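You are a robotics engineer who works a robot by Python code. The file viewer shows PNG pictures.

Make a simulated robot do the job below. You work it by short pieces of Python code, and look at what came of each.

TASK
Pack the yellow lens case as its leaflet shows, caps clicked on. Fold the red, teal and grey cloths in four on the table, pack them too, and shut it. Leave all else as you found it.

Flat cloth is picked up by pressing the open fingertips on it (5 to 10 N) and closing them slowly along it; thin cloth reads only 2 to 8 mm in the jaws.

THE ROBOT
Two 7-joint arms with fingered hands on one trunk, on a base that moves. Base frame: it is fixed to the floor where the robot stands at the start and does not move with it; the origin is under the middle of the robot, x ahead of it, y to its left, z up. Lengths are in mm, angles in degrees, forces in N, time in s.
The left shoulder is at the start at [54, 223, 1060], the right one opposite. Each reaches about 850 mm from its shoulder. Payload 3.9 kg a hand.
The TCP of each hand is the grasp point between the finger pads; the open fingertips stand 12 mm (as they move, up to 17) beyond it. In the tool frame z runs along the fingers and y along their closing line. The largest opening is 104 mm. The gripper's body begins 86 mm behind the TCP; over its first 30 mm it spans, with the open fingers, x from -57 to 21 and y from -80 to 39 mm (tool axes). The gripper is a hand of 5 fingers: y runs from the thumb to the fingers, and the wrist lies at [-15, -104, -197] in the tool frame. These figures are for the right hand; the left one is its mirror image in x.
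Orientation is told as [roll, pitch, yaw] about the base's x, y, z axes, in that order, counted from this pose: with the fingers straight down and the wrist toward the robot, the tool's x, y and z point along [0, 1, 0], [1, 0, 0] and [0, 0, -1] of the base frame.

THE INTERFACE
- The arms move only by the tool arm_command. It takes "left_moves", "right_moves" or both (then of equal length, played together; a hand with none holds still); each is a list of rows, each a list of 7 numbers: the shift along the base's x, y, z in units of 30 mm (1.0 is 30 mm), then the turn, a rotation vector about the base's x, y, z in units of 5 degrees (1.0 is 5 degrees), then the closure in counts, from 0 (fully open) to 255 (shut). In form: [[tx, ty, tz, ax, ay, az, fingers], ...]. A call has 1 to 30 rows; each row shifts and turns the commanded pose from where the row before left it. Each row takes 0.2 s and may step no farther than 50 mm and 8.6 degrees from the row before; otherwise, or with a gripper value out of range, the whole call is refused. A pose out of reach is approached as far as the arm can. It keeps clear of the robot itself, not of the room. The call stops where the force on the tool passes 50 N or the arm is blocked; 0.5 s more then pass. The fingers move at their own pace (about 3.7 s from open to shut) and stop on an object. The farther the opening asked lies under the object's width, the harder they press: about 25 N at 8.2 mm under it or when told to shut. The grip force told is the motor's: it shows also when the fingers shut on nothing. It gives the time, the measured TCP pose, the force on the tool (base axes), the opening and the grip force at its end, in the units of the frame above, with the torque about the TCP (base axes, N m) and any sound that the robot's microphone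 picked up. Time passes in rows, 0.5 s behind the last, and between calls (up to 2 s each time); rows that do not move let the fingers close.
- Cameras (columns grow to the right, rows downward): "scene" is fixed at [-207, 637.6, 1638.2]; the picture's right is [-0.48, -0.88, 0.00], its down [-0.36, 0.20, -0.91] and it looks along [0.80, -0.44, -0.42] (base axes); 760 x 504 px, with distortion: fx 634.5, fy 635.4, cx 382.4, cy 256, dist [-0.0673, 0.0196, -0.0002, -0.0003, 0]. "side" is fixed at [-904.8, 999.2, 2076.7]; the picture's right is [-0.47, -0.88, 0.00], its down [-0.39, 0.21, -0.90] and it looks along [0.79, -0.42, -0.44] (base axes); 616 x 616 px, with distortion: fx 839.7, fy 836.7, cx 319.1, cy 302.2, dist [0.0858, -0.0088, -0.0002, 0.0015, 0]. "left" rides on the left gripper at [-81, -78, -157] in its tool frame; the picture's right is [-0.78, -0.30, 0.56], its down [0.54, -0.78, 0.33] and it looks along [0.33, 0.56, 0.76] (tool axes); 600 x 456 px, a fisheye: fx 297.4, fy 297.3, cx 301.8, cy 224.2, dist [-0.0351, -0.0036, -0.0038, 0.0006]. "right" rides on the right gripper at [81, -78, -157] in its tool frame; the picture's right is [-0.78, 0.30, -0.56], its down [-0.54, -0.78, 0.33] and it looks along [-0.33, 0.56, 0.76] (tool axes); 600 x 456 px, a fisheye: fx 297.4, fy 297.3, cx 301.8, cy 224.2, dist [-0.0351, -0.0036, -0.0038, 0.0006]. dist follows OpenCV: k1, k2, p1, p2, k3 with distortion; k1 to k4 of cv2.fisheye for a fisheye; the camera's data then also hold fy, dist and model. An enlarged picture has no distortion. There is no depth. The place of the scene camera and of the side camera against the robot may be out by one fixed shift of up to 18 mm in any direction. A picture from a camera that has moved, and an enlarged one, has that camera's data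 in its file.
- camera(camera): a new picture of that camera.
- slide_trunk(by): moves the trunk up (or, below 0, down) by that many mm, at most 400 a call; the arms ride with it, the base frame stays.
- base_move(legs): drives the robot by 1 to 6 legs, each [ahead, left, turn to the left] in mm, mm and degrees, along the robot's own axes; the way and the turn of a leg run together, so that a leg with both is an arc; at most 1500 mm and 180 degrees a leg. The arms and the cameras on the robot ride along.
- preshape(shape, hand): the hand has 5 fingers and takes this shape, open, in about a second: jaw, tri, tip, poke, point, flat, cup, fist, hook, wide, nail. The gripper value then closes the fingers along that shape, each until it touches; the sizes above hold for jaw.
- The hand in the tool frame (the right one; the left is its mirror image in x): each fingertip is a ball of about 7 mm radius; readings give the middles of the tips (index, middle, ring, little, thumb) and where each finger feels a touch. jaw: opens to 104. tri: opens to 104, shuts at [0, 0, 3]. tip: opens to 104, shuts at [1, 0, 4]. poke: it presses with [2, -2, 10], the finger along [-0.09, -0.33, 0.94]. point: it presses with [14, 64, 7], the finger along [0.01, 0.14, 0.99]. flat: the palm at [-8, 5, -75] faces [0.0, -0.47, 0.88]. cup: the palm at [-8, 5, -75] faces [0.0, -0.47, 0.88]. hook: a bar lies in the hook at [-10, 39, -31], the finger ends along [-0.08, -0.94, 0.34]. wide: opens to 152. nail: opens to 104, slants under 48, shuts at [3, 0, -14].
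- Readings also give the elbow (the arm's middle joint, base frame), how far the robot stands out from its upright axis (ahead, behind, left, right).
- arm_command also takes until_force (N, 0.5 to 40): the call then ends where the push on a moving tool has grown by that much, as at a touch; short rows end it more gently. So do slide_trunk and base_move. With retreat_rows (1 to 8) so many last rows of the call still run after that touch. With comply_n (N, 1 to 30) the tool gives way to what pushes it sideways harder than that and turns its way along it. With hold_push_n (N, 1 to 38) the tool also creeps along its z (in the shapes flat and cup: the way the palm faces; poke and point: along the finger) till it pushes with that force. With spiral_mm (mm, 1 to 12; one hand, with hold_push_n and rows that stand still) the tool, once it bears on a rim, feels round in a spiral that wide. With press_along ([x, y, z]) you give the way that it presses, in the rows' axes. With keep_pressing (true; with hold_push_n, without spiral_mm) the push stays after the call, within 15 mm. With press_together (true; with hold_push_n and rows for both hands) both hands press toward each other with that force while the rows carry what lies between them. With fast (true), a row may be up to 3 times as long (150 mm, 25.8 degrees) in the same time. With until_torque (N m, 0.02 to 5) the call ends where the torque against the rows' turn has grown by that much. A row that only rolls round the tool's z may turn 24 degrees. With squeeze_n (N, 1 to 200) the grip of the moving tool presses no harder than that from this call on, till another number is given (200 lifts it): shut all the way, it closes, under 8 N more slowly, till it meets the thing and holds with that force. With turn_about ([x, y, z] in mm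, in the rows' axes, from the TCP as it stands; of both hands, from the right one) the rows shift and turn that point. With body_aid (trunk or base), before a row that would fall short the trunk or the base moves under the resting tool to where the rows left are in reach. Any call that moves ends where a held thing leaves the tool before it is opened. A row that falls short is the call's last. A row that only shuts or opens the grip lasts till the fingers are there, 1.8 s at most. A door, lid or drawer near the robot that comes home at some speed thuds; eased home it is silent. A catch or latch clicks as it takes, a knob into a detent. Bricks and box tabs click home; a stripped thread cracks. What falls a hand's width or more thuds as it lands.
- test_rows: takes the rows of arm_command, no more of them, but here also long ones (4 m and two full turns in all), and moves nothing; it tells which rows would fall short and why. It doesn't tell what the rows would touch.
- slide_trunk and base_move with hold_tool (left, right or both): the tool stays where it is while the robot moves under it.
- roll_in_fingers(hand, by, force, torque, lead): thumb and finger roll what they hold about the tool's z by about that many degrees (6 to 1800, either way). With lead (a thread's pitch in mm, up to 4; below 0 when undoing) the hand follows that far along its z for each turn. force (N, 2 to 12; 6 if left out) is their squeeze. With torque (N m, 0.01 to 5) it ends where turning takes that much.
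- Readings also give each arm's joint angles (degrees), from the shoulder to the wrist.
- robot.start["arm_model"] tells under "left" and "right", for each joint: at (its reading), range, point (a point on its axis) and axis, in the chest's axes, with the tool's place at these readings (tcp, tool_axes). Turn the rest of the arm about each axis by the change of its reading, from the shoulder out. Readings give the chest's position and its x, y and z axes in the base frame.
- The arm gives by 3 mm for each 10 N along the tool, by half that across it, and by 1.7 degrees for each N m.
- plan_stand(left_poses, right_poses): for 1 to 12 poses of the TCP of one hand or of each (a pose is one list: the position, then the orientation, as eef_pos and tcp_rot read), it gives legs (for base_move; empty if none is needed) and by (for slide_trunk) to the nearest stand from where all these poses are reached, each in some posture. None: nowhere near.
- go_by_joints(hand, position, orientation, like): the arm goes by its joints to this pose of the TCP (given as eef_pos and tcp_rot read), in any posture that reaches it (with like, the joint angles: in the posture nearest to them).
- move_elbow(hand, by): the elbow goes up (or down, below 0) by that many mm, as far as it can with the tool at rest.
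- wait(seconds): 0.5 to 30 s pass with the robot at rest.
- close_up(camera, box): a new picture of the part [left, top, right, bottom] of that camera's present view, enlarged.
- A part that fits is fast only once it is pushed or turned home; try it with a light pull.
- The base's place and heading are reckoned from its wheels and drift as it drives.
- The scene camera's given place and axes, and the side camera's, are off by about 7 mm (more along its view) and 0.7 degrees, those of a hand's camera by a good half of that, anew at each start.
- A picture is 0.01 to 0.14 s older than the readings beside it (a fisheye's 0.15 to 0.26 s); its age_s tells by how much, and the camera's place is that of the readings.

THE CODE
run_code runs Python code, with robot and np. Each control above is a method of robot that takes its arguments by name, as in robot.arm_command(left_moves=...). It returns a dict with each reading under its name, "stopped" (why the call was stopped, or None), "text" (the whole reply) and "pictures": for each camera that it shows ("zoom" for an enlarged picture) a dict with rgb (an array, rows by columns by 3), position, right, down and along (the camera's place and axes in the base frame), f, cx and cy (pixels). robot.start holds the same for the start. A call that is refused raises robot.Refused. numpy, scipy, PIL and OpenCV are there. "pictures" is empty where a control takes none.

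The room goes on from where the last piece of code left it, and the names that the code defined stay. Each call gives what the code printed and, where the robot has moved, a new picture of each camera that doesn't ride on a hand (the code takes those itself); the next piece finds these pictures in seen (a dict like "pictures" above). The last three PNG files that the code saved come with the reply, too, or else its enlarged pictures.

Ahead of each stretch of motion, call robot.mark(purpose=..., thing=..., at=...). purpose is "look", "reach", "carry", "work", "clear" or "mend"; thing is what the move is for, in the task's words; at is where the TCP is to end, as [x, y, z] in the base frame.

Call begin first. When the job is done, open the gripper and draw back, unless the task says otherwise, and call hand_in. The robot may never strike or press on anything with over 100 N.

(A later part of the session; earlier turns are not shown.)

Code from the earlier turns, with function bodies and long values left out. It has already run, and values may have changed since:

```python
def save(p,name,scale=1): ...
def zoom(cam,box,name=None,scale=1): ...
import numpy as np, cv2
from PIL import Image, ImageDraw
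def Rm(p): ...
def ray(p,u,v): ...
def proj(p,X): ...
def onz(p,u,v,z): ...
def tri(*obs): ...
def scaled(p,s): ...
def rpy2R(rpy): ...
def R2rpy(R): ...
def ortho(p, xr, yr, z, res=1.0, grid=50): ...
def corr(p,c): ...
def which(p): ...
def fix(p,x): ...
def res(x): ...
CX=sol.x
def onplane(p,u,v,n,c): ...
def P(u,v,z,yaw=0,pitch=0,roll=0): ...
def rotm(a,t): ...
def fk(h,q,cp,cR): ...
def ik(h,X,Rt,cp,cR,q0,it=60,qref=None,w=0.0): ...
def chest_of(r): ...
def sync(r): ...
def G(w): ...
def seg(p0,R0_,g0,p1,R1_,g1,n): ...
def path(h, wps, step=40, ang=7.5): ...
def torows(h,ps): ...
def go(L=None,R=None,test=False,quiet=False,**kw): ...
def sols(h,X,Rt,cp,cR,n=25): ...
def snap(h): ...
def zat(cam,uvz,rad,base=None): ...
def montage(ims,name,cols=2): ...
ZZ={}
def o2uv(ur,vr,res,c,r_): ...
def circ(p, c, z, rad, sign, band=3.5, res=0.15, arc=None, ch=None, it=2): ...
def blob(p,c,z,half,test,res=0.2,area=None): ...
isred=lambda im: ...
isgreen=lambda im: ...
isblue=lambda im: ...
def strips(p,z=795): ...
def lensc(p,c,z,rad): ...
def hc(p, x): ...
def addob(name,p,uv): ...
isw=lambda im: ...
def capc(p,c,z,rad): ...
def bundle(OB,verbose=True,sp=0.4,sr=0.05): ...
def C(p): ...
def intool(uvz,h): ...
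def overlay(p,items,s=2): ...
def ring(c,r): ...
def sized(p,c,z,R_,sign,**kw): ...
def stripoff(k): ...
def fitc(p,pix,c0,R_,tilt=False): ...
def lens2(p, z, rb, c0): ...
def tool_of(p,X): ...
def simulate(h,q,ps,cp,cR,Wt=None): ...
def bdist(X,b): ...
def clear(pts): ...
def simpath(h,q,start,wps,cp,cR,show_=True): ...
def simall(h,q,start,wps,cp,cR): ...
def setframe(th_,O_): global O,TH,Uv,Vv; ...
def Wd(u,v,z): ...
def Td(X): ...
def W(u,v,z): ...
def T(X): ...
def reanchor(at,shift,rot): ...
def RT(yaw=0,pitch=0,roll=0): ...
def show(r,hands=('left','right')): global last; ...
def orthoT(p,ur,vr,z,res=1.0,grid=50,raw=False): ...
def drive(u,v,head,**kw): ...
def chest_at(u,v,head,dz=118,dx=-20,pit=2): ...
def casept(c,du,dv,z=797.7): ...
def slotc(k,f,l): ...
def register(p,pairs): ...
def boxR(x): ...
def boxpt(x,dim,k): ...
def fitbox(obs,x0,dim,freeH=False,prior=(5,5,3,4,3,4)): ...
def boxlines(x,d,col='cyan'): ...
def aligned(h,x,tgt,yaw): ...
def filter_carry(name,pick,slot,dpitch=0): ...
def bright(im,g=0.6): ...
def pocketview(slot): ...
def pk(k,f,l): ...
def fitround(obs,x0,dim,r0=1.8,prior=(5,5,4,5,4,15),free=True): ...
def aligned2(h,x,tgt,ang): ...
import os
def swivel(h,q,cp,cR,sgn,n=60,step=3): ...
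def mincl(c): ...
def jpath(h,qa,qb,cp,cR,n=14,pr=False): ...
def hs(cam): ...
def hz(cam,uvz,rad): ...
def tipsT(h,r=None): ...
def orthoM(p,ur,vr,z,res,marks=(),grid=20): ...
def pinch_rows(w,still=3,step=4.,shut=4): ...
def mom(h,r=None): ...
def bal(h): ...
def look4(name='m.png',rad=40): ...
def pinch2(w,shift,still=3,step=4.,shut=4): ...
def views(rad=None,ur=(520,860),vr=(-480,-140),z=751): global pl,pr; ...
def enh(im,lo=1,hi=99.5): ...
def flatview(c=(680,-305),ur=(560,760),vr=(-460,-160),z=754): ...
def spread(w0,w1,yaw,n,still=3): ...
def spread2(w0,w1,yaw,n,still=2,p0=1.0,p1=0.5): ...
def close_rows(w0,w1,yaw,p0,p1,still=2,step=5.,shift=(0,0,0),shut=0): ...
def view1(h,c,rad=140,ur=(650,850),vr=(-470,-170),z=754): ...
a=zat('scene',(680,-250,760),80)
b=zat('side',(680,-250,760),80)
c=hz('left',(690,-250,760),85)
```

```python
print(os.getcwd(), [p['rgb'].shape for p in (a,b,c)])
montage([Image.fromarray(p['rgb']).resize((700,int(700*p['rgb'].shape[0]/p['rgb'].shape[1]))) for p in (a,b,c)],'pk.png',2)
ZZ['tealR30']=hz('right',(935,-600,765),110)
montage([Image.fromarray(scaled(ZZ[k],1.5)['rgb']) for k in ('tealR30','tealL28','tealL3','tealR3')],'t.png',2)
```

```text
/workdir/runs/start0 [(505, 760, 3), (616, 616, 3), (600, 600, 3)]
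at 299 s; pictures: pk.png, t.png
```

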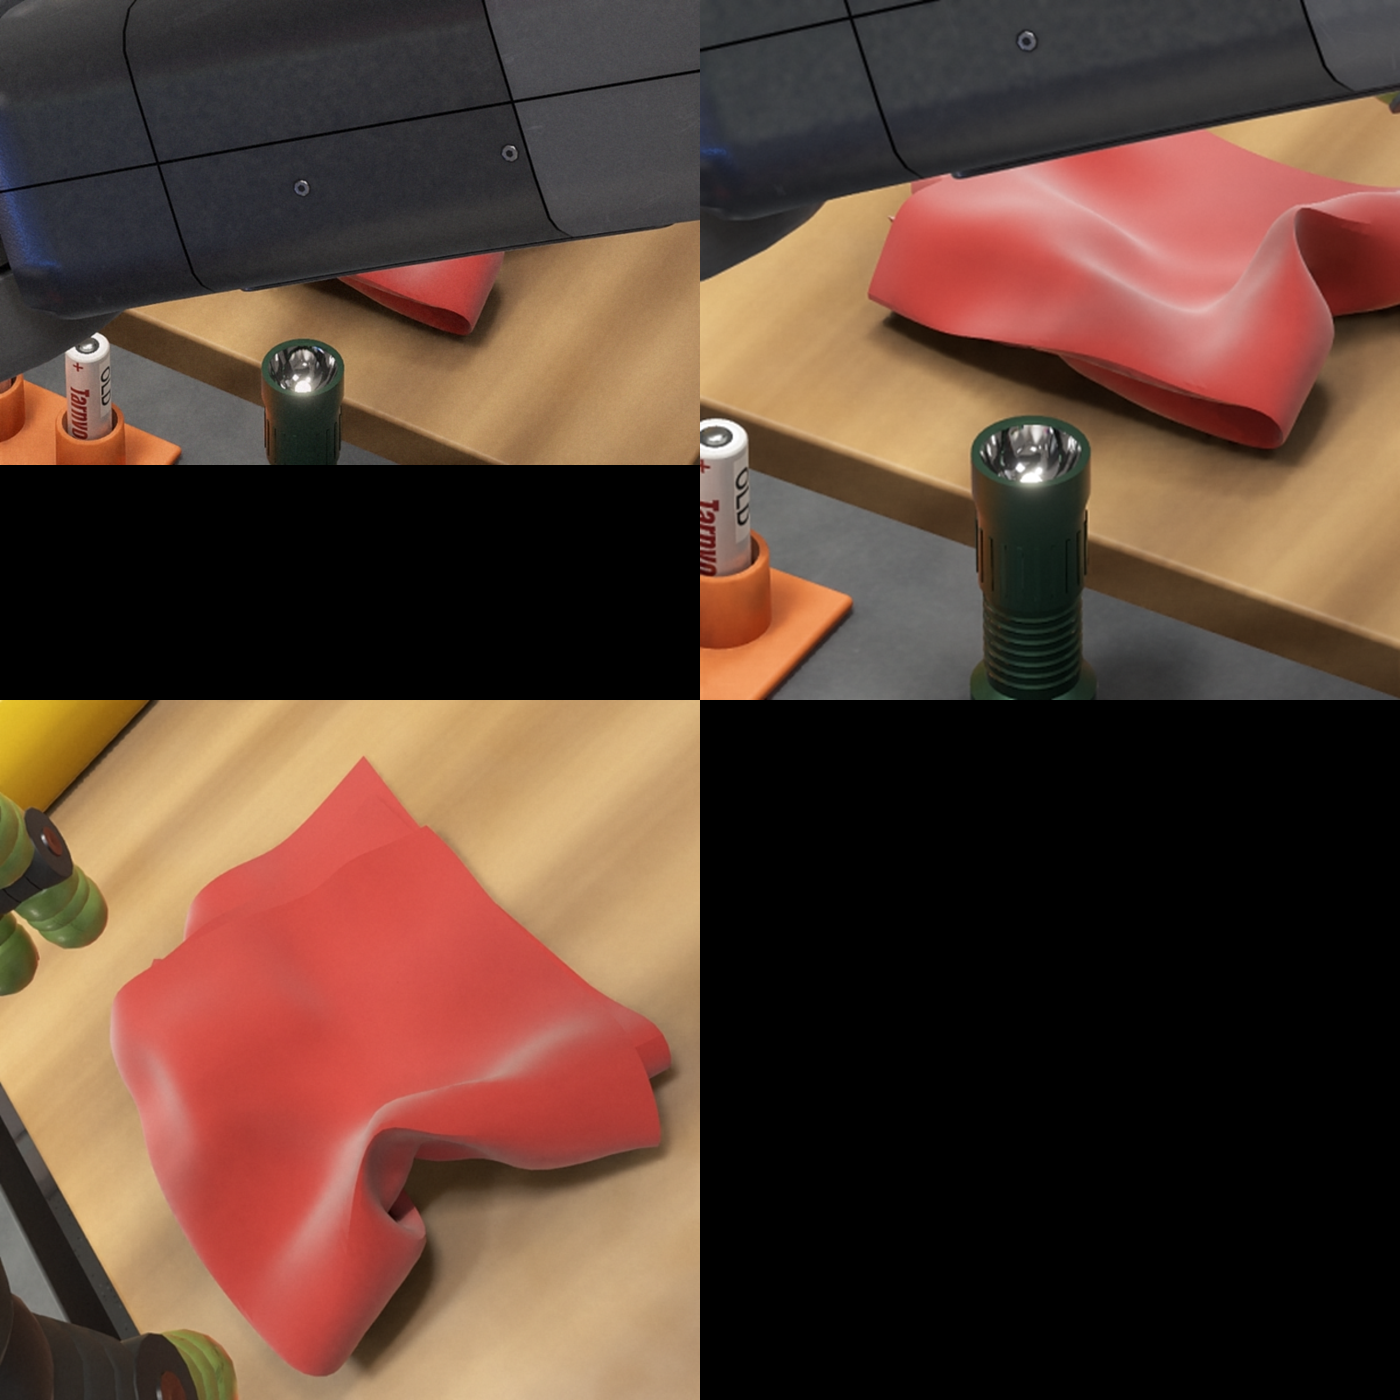

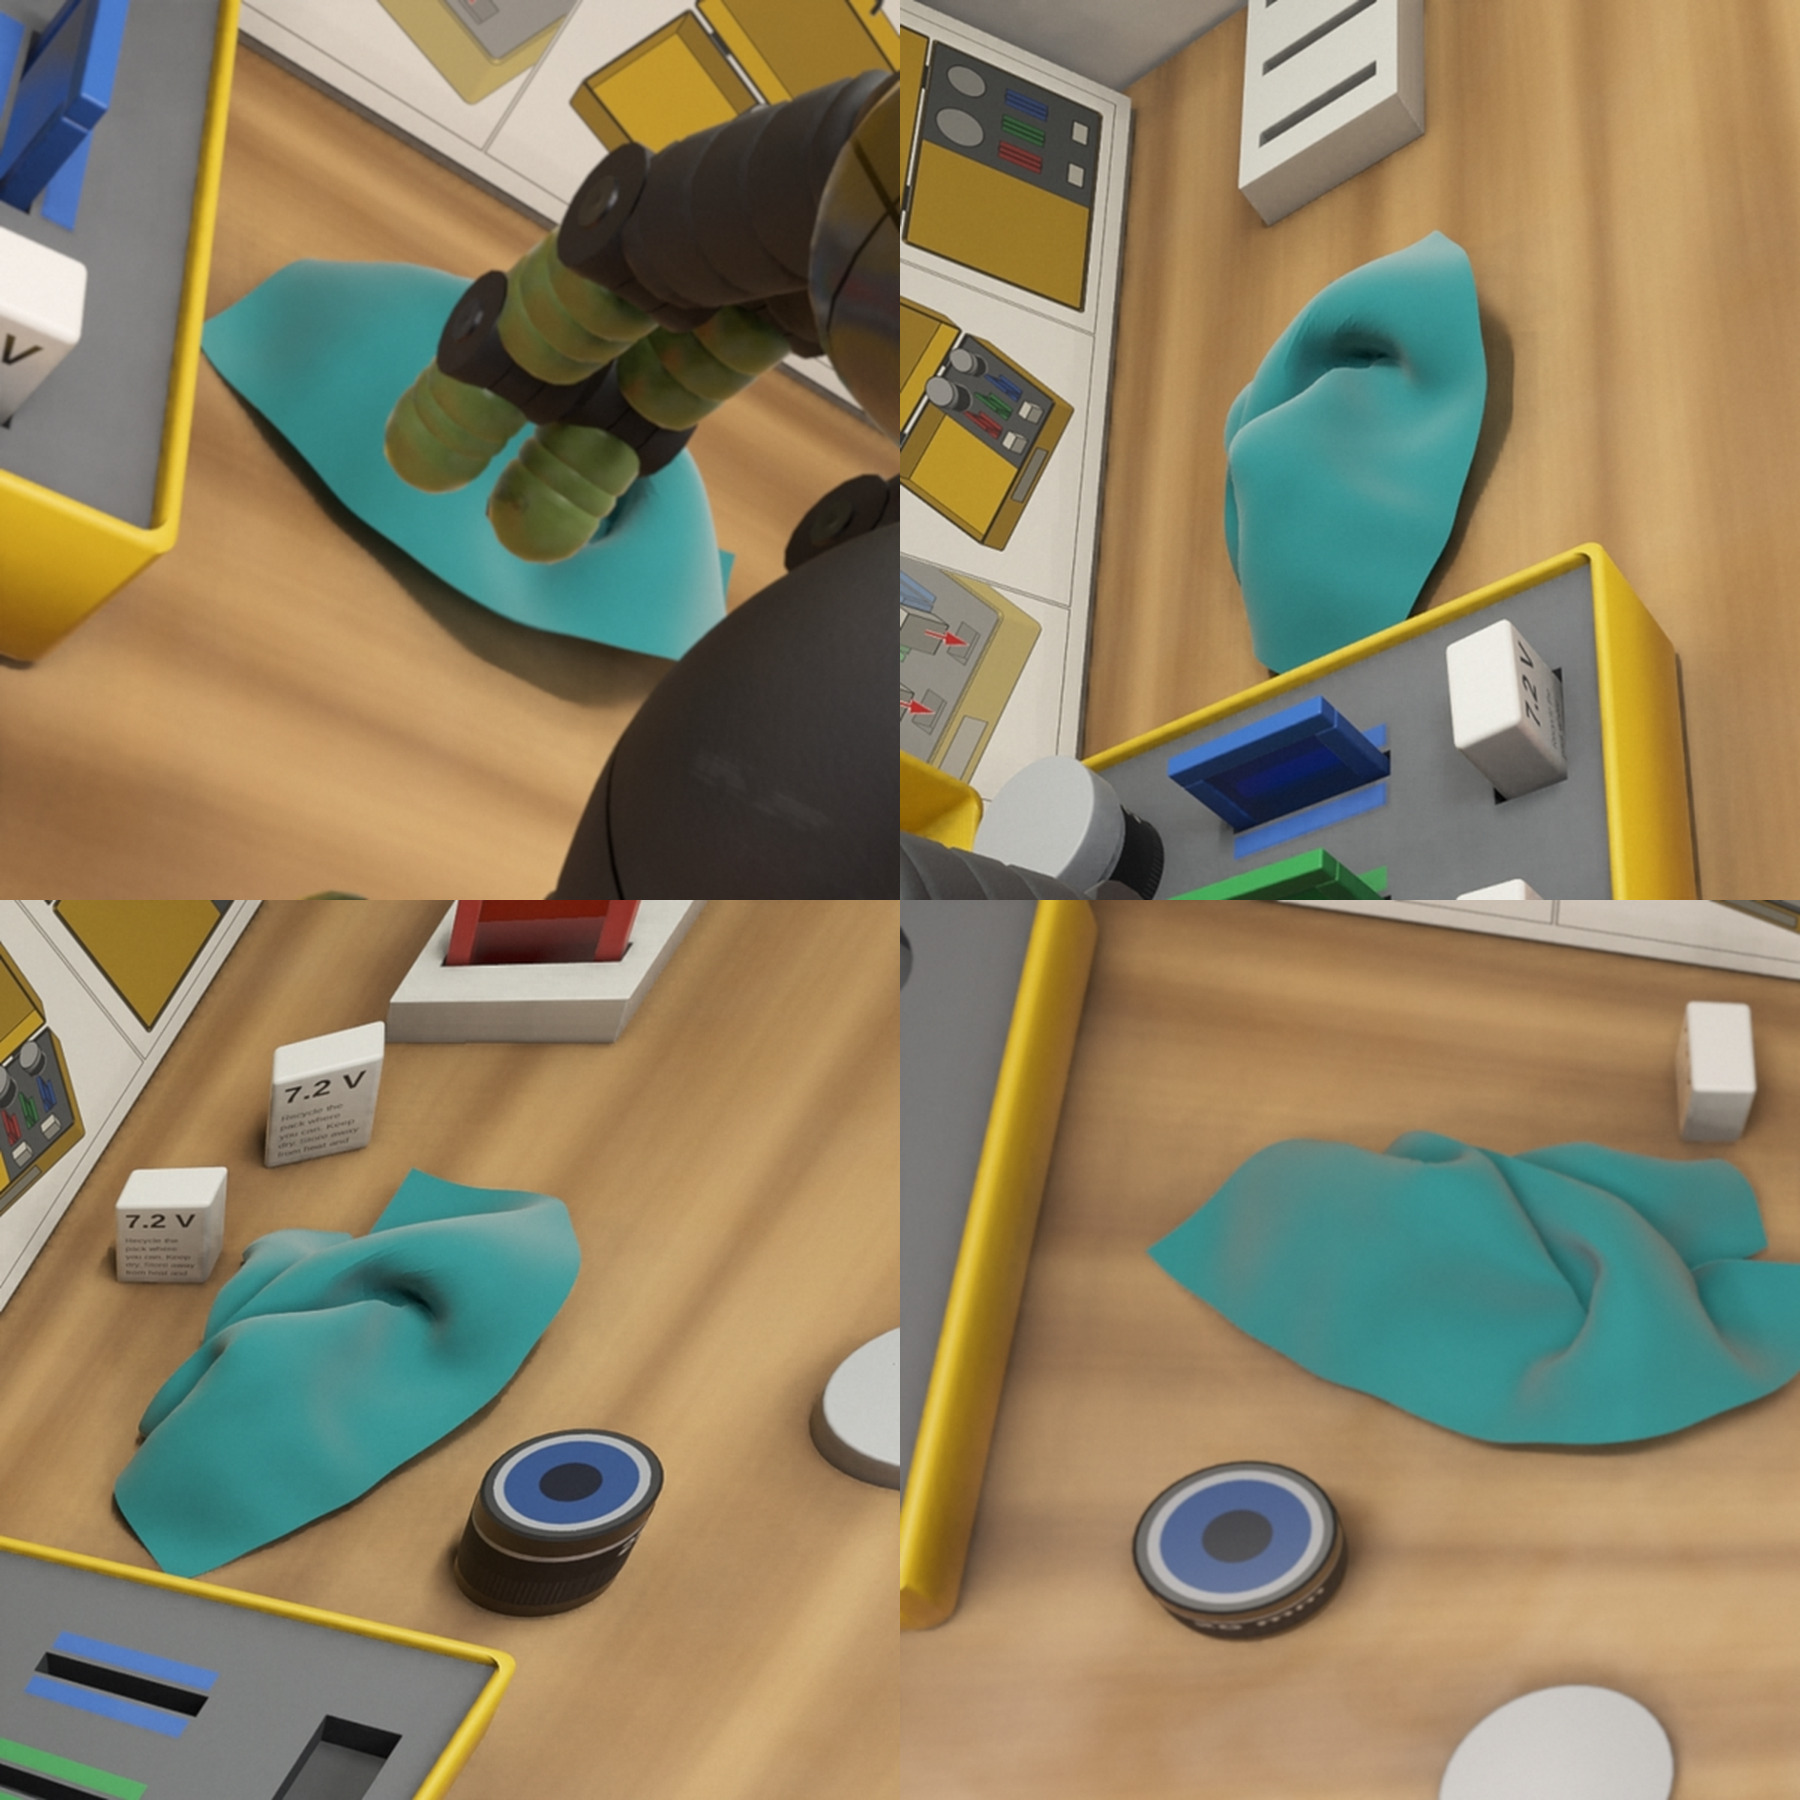

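```python
def T3(*o):
    X,e=tri(*o); return T(X).round(1),e
print('tip',T3((ZZ['greyL28'],412.7,274),(ZZ['greyR30'],245.3,488),(ZZ['greyR28'],41,432)))
print('fold top',T3((ZZ['greyL28'],266.7,192),(ZZ['greyL30'],328,240)))
print('right end',T3((ZZ['greyL28'],374,80),(ZZ['greyL30'],499,208)))
print('BL',T3((ZZ['greyL30'],132,357),(ZZ['greyR30'],278,361)))
print('left pleat',T3((ZZ['greyL28'],403,441),(ZZ['greyR30'],123,427)))
# case corners now
a=hz('left',(840,-170,800),40); b=hz('right',(840,-505,790),50); c=hz('left',(840,-505,790),50); d=hz('left',(1045,-172,800),40)
montage([orthoT(a,(810,870),(-200,-140),800,0.12,10),orthoT(b,(810,870),(-535,-475),800,0.12,10),orthoT(c,(810,870),(-535,-475),800,0.12,10),orthoT(d,(1015,1075),(-200,-140),800,0.12,10)],'o.png',2)
```

```text
tip (array([ 876.1, -247.6,  773.7]), [1.8, 0.3, 1.8])
fold top (array([ 936.2, -285.3,  797.5]), [0.9, 0.9])
right end (array([ 889.2, -338.2,  778.3]), [1.3, 1.3])
BL (array([1017. , -182.7,  789.3]), [0.8, 0.8])
left pleat (array([ 886.3, -181.9,  766. ]), [1.1, 1.1])
at 299 s; pictures: o.png
```

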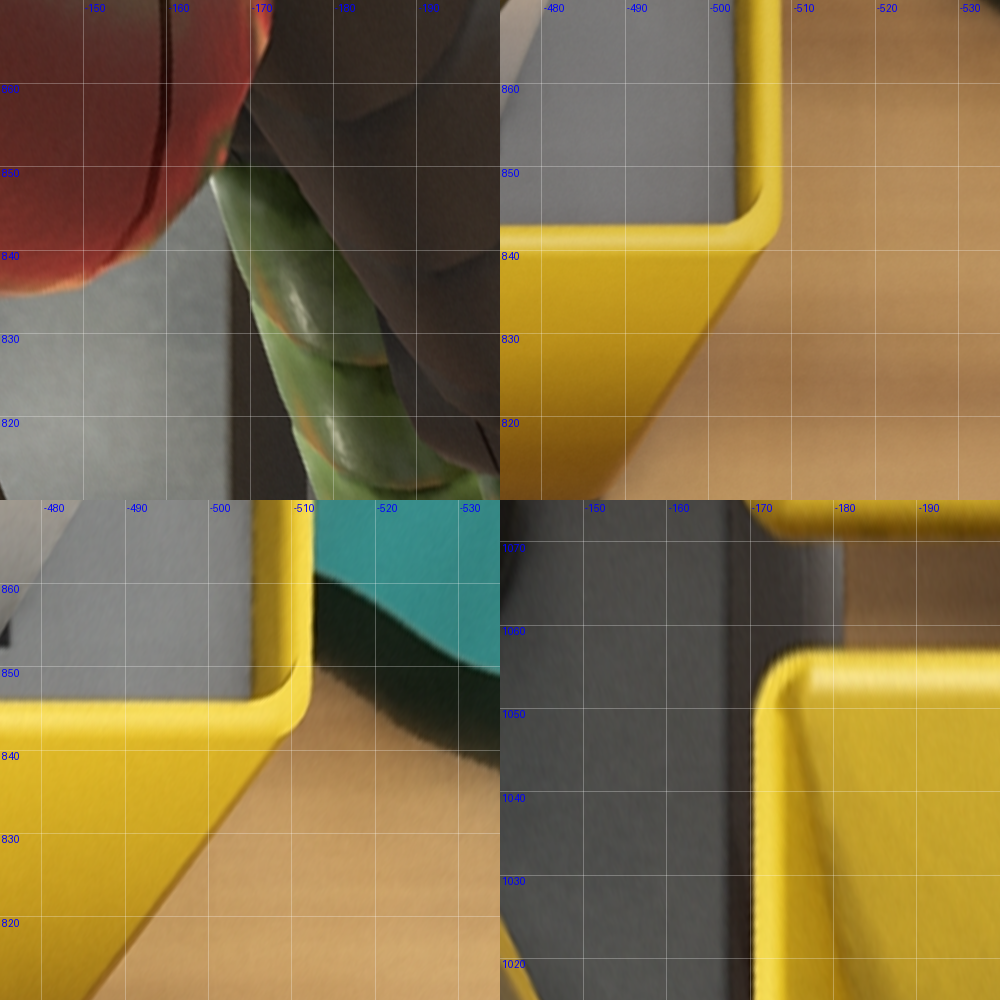

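```python
sync(last)
Lw=[dict(p=(880,-256,850),R=RT(-72,-3),g=G(46),n=9),dict(p=(893,-256,815),n=2),dict(p=(893,-256,771),n=3)]
t=go(L=Lw,test=True)
if 'every row' in t['text']:
    robot.mark(purpose='reach',thing='grey cloth',at=[float(x) for x in W(893,-256,771)])
    r=go(L=Lw)
    montage([Image.fromarray(hz('left',(893,-256,771),60)['rgb']),Image.fromarray(hz('right',(893,-256,780),70)['rgb'])],'m.png',2)
```

```text
14 rows: every row is in reach
left fingertips at the last pose, as now bent (base frame): [[924.0, 209.0, 769.0], [935.0, 223.0, 769.0], [906.0, 269.0, 826.0], [912.0, 278.0, 832.0], [865.0, 271.0, 765.0]]
t 302.4 stopped: 
L UVz [ 892.9 -255.6  770.2] ypr [-71.9  -2.8  -0.1] F [0.9 0.1 0.7] w 46.2 gf 0.2 elb [ 613.  -11. 1057.] q [ 68.  13. -78.  29. 108. -47. -60.]
at 302 s; pictures: scene, side, m.png
```

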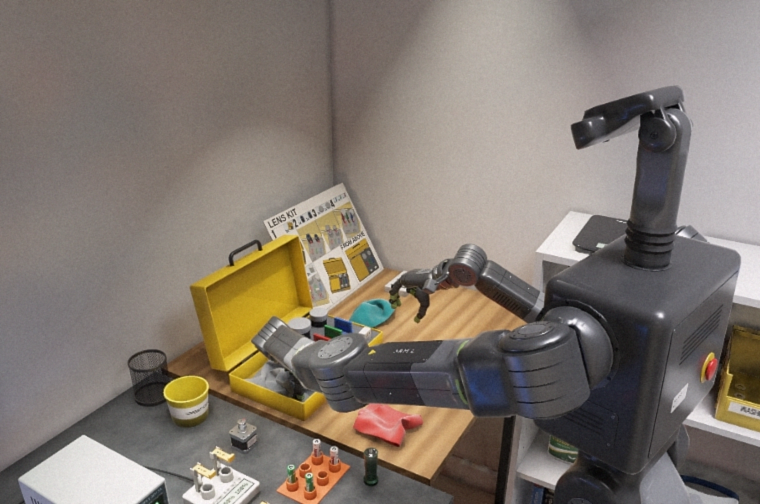

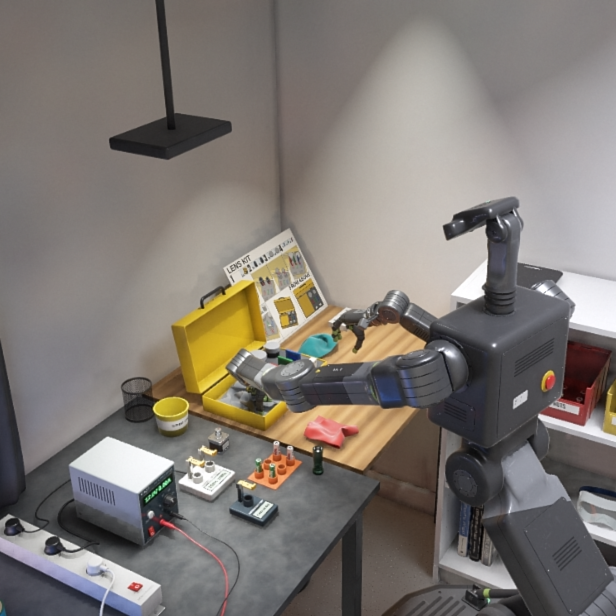

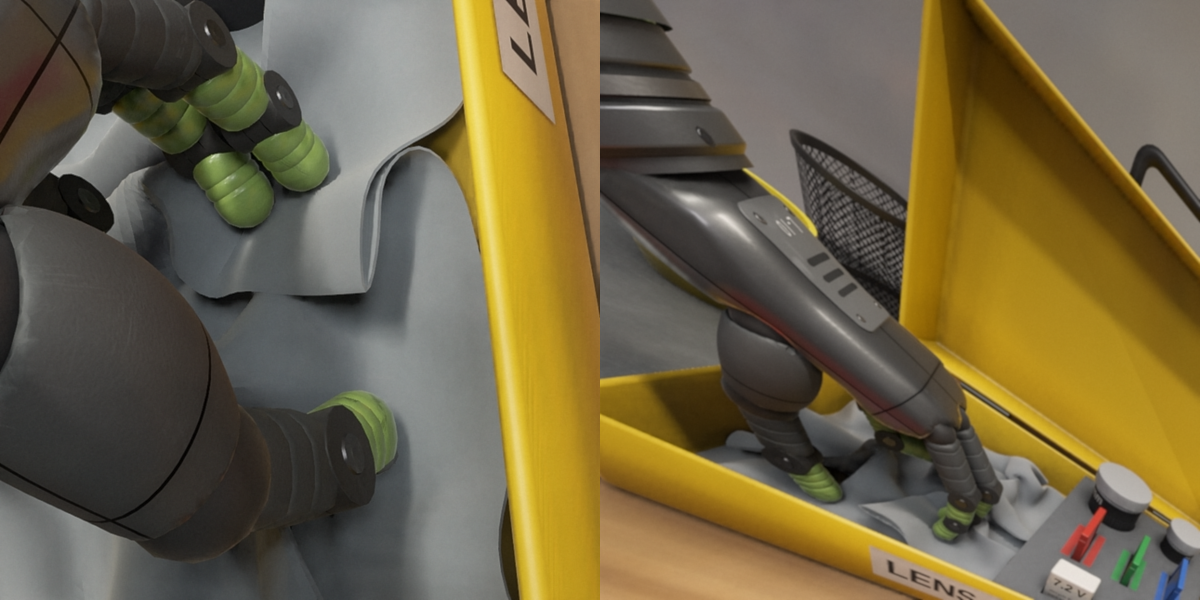

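```python
robot.mark(purpose='reach',thing='grey cloth',at=[float(x) for x in W(893,-256,768)])
r=go(L=[dict(d=(0,0,-2),g=G(40),n=1)]+[dict(n=1,g=G(x)) for x in (35,30,25,20,15)]+[dict(n=4,g=255)],squeeze_n=20)
p1_=hz('left',(893,-256,771),50)
robot.mark(purpose='carry',thing='grey cloth',at=[float(x) for x in W(760,-330,1080)])
r=go(L=[dict(p=(890,-256,800),g=255,n=2),dict(p=(870,-256,930),R=RT(-66,-15),n=5)])
montage([Image.fromarray(p1_['rgb']),Image.fromarray(hz('left',(870,-256,870),100)['rgb']),Image.fromarray(hz('right',(880,-256,860),120)['rgb']),Image.fromarray(zat('scene',(880,-256,860),120)['rgb'])],'m.png',2)
```

```text
t 304.9 stopped: 
L UVz [ 892.9 -255.8  769.7] ypr [-71.9  -2.9  -0.1] F [ 1.3 -0.1  2.7] w 9.4 gf 19.5 elb [ 613.  -11. 1057.] q [ 68.  13. -78.  28. 109. -47. -60.]
t 307.9 stopped: 
L UVz [ 868.9 -255.1  929.3] ypr [-65.7 -14.9  -0.3] F [0.8 0.3 0.4] w 8.8 gf 20.1 elb [ 619.  115. 1127.] q [ 80.  36. -86.  73. 101. -35. -25.]
at 308 s; pictures: scene, side, m.png
```

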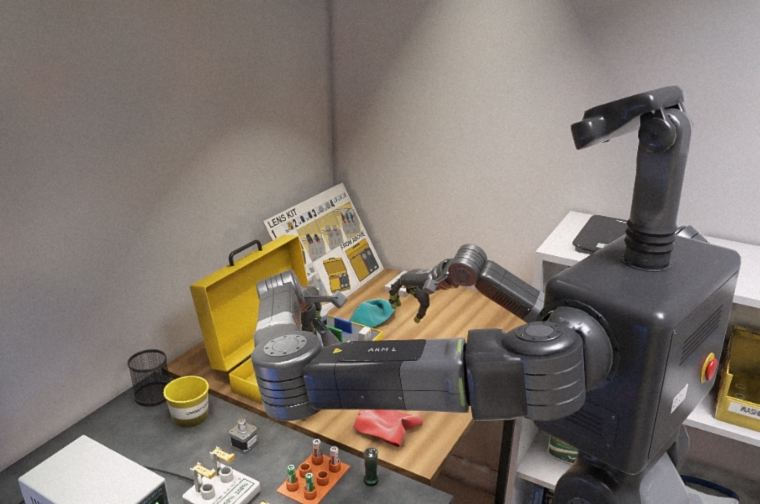

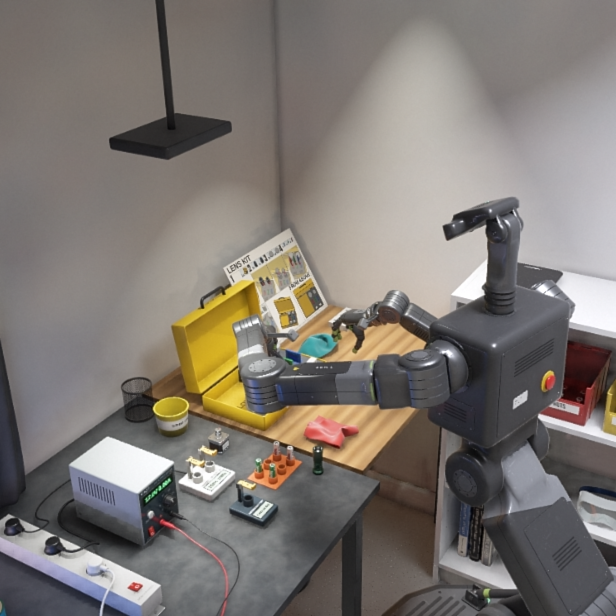

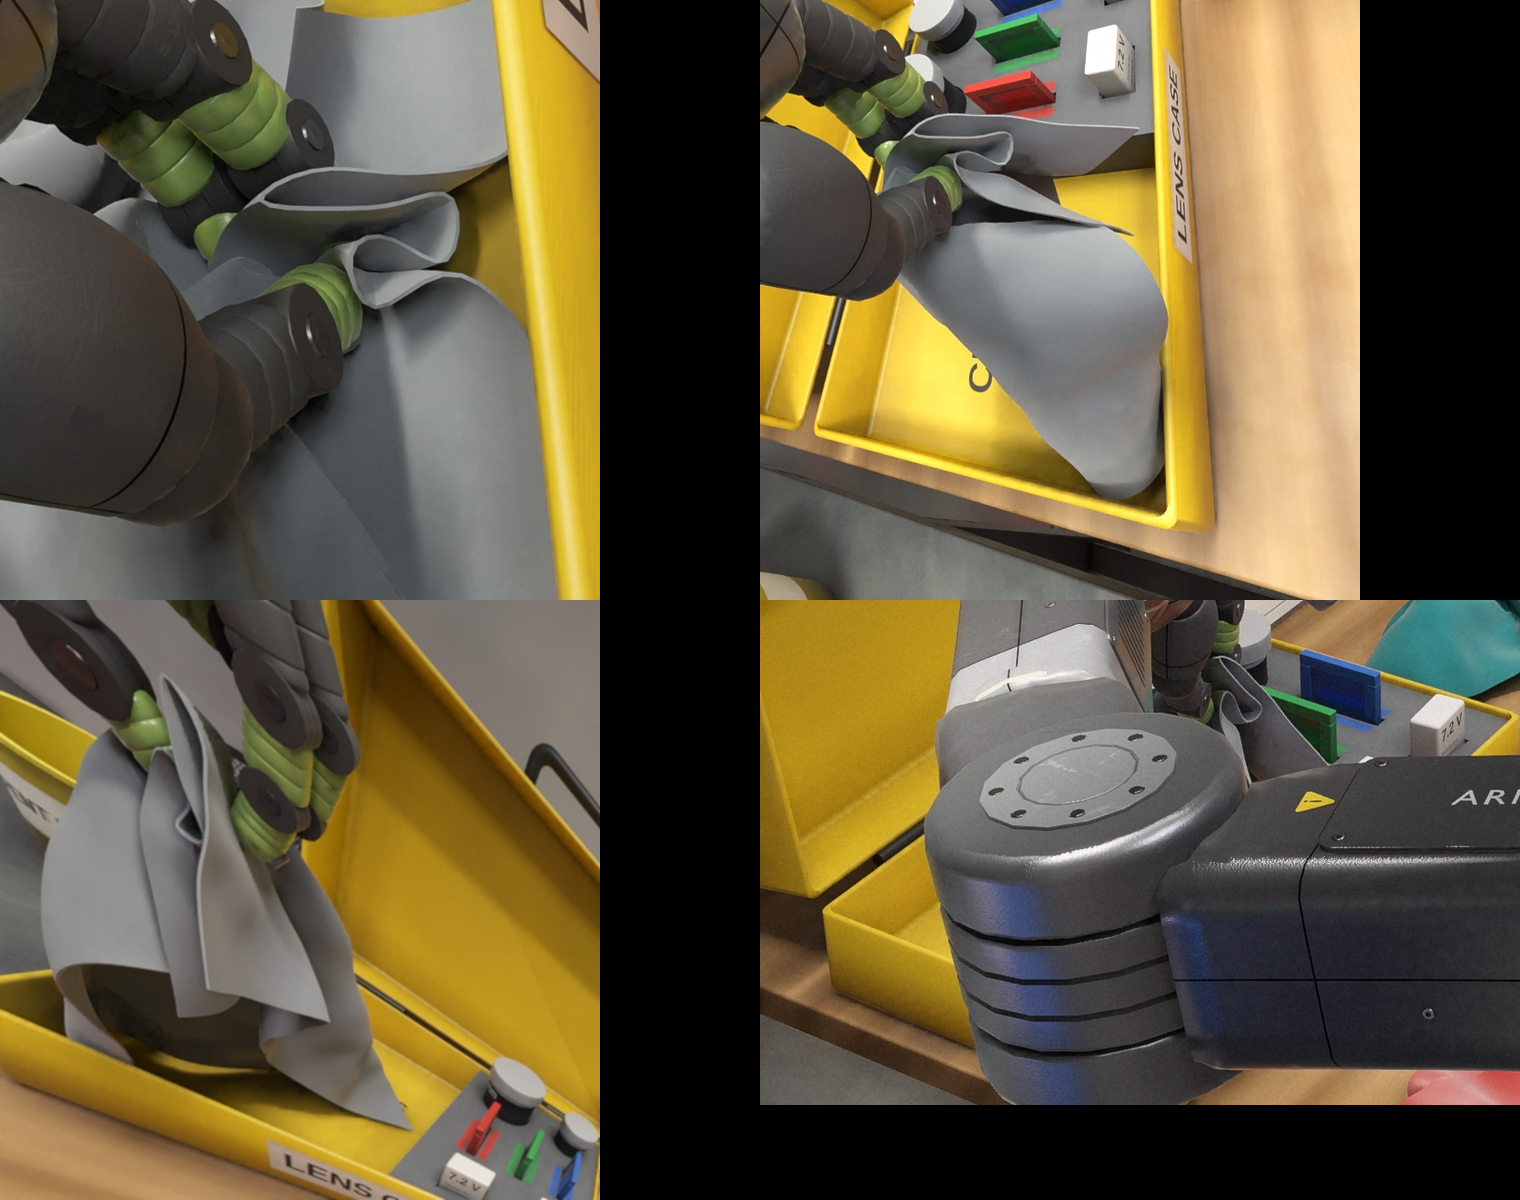

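```python
sync(last)
Lw=[dict(p=(850,-256,1070),R=RT(-62,-25),g=255,n=6),dict(p=(765,-270,1090),R=RT(-60,-28),n=4)]
t=go(L=Lw,test=True)
if 'every row' in t['text']:
    r=go(L=Lw)
def hang(c,rad=170,name='m.png',cams=('left','right','scene','side')):
    global HP
    HP={}
    for cam in cams:
        try: HP[cam]=hz(cam,c,rad) if cam in ('left','right') else zat(cam,c,rad)
        except Exception as e: print(cam,str(e)[:60]); HP[cam]=hs(cam) if cam in ('left','right') else snap(cam)
    ims=[]
    for cam in cams:
        im=Image.new('RGB',(912,912)); x=Image.fromarray(scaled(HP[cam],1.2 if cam=='scene' else 1.48 if cam=='side' else 1.5)['rgb']); im.paste(x,(0,0)); ims.append(im)
    montage(ims,name,2)
hang((765,-270,960))
pl=hs('left'); pr=hs('right'); montage([Image.fromarray(scaled(pl,1.6)['rgb']),Image.fromarray(scaled(pr,1.6)['rgb'])],'h.png',2)
```

```text
10 rows: every row is in reach
left fingertips at the last pose, as now bent (base frame): [[804.0, 150.0, 1093.0], [810.0, 167.0, 1092.0], [778.0, 202.0, 1146.0], [781.0, 214.0, 1149.0], [793.0, 164.0, 1088.0]]
t 311.0 stopped: 
L UVz [ 766.  -269.7 1090.8] ypr [-60.3 -28.1   0.4] F [0.7 0.2 0.1] w 8.8 gf 20.0 elb [ 591.  185. 1191.] q [ 94.  50. -86. 110.  66. -33.  29.]
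at 318 s; pictures: scene, side, m.png, h.png
```

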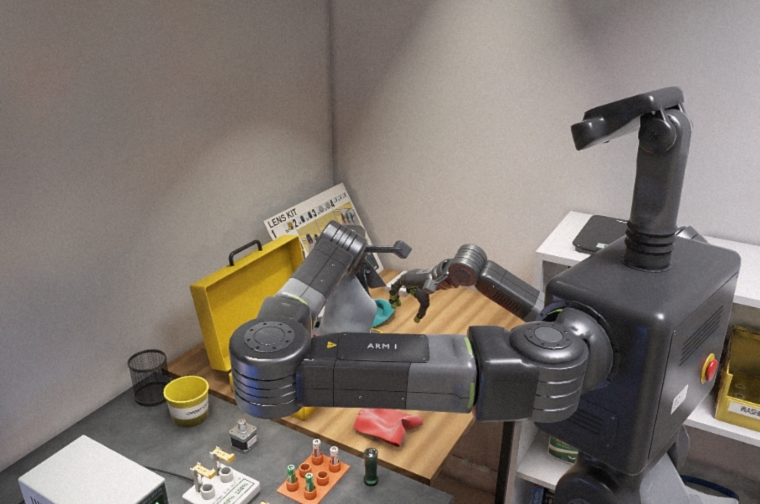

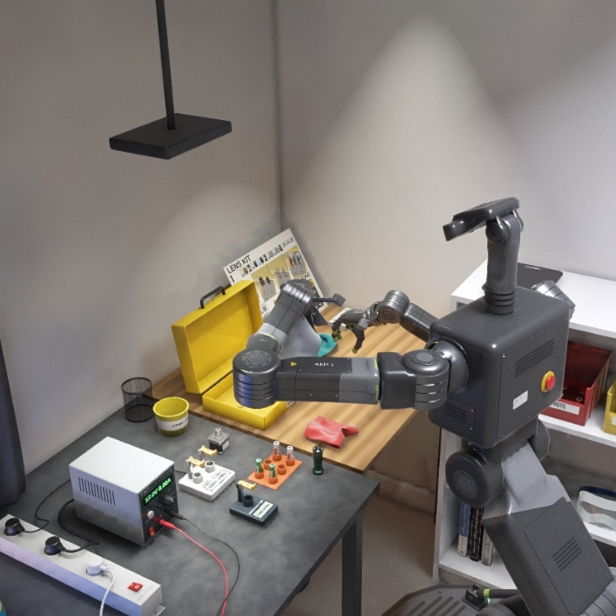

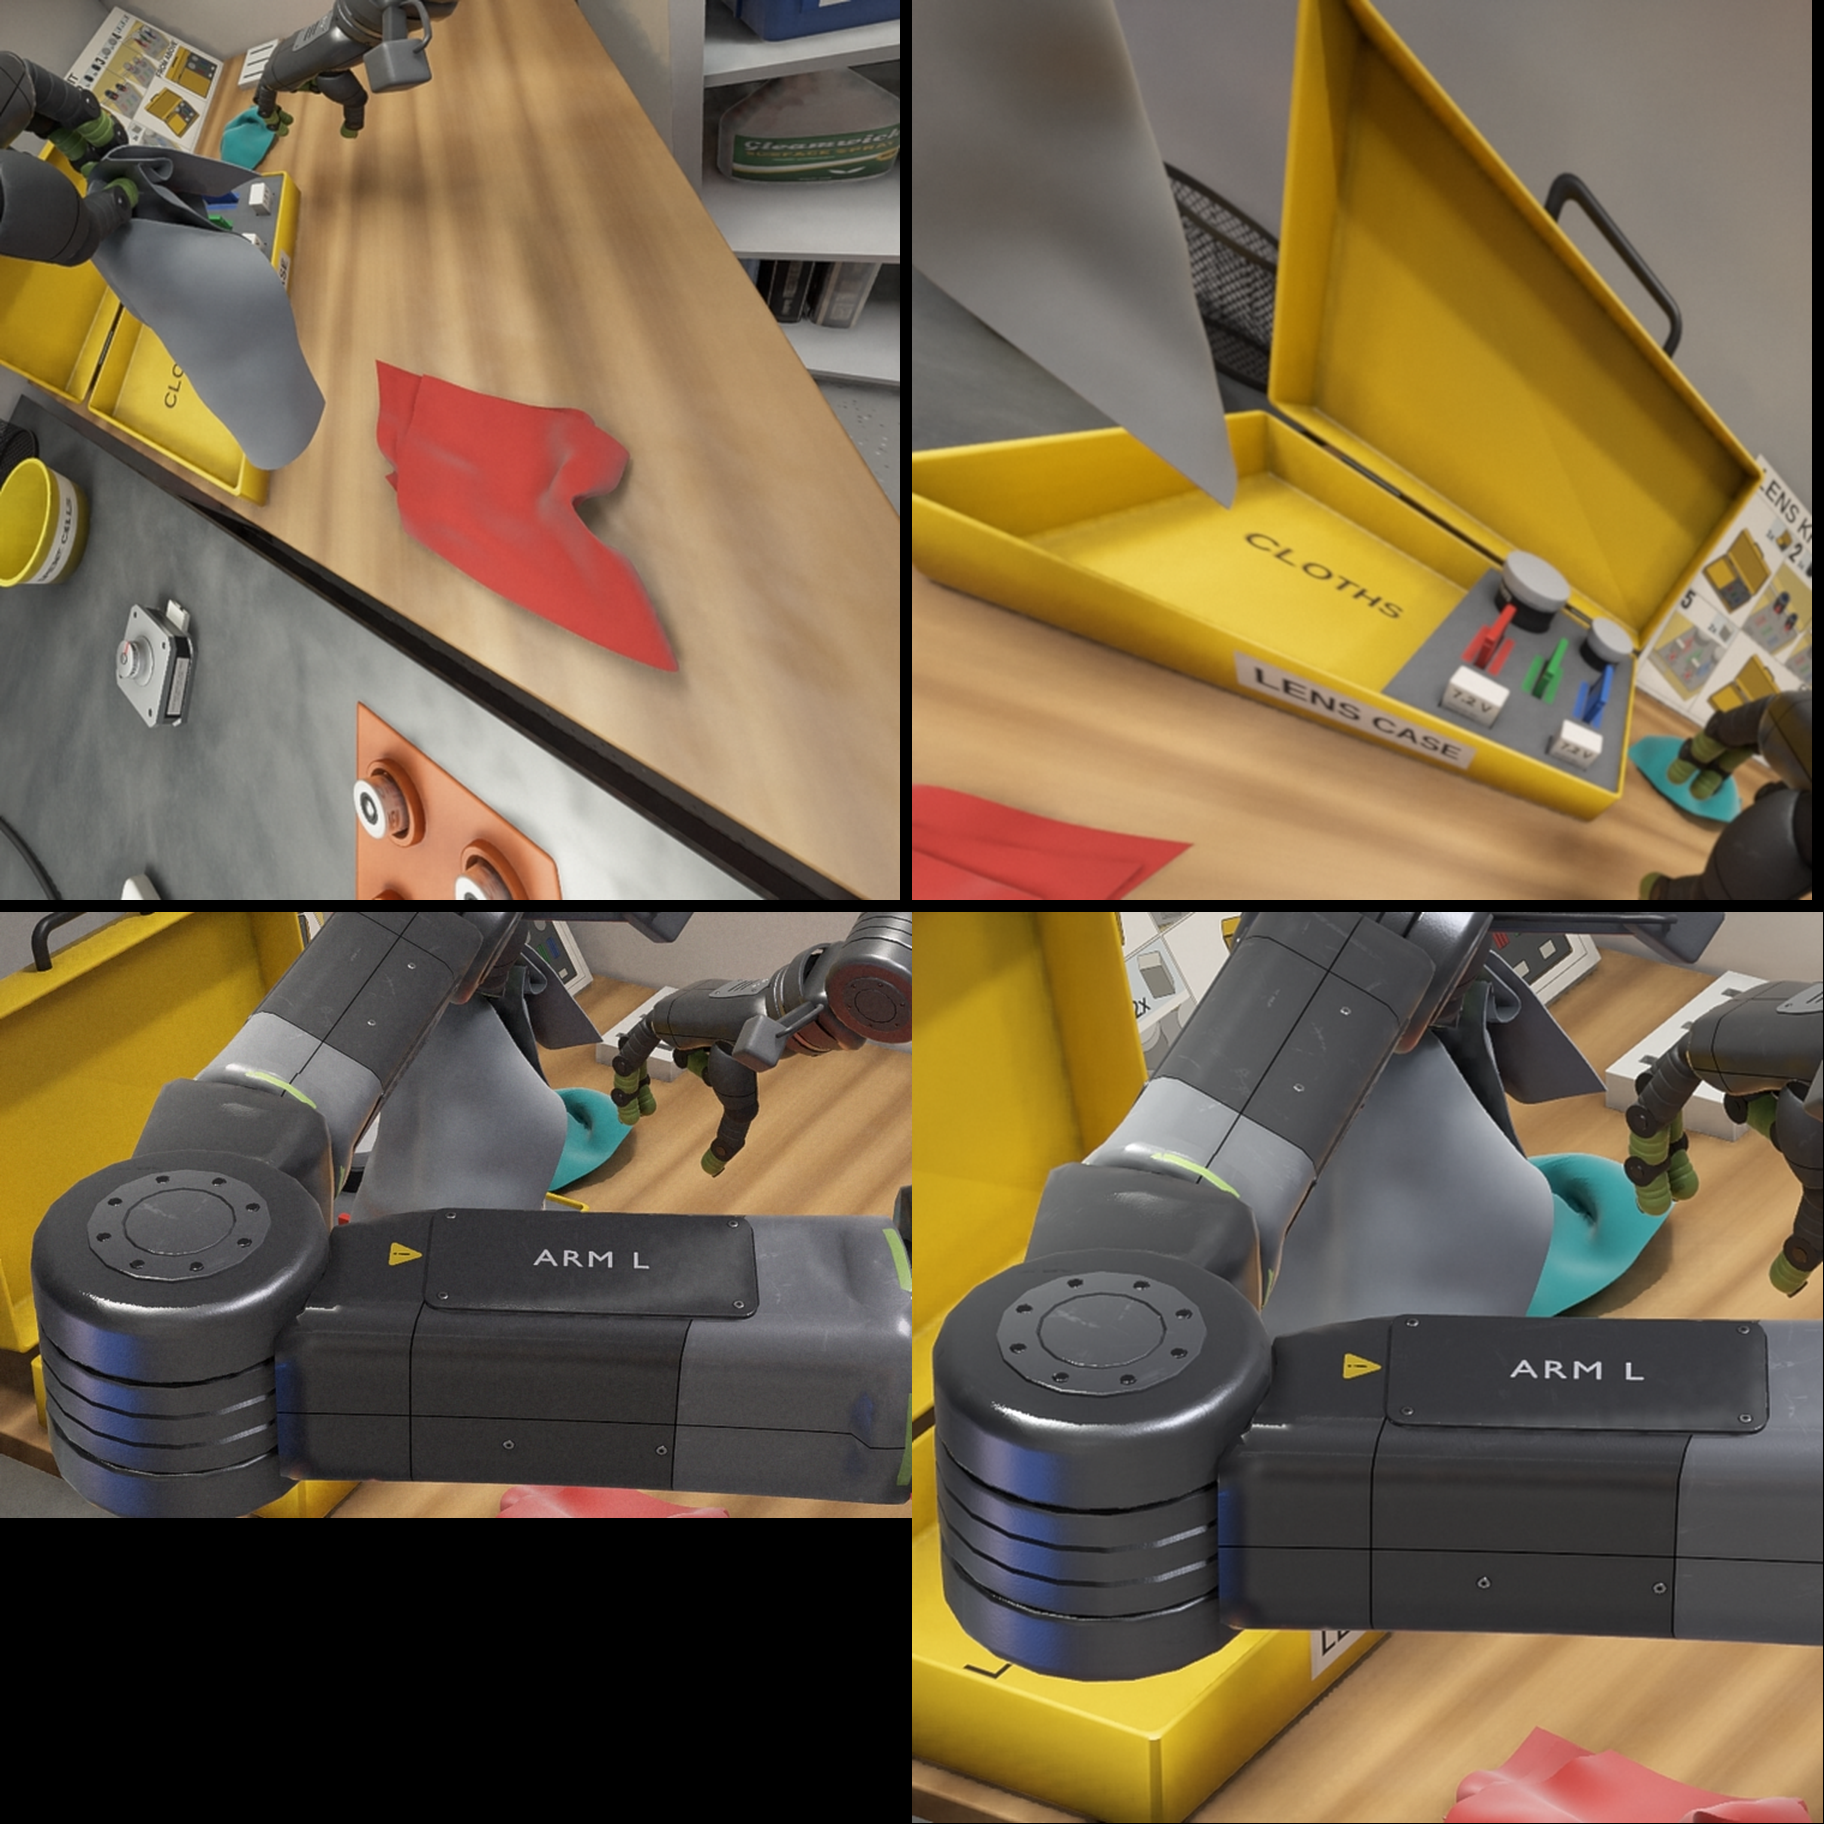

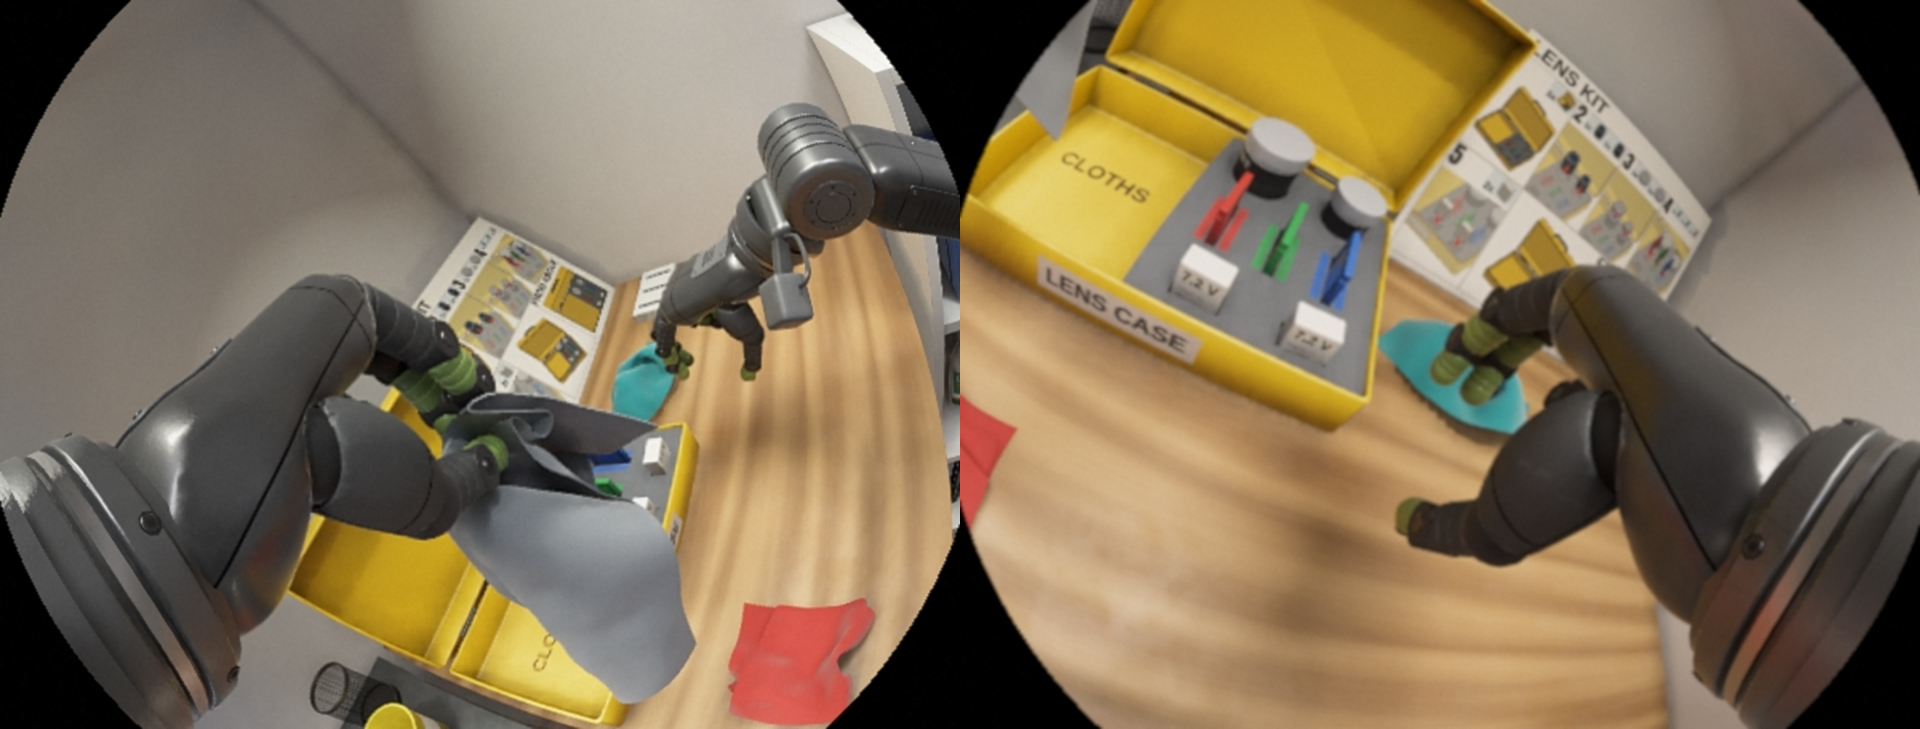

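```python
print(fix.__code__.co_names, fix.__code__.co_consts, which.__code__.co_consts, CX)
def fixn(p):
    q=dict(fix(p,CX)); a=np.radians(31); U0=np.array([np.cos(a),np.sin(a),0]); V0=np.array([-np.sin(a),np.cos(a),0])
    t=lambda X:np.array([X@U0,X@V0,X[2]])
    q['position']=W(*t(np.array(q['position'],float)))
    for k in ('right','down','along'): q[k]=Wd(*t(np.array(q[k],float)))
    return q
def marks(p,pts,s=1.5,col=(255,0,255)):
    q=scaled(p,s); im=Image.fromarray(q['rgb']); d=ImageDraw.Draw(im)
    for X in pts:
        x,y=proj(q,W(*X)); d.ellipse([x-3,y-3,x+3,y+3],outline=col)
    return im
S=fixn(zat('scene',(760,-390,980),110)); D=fixn(zat('side',(760,-390,980),110))
pts=list(tipsT('right')[[0,1,4]])+list(tipsT('left')[[0,1,4]])
Lz=hz('left',(745,-300,1050),65)
montage([marks(S,pts,1.2),marks(D,pts,1.48),marks(Lz,pts,1.5)],'m.png',2)
```

```text
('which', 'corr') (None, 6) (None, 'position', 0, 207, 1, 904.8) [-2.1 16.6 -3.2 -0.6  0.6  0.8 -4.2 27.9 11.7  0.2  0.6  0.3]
at 319 s; pictures: m.png
```

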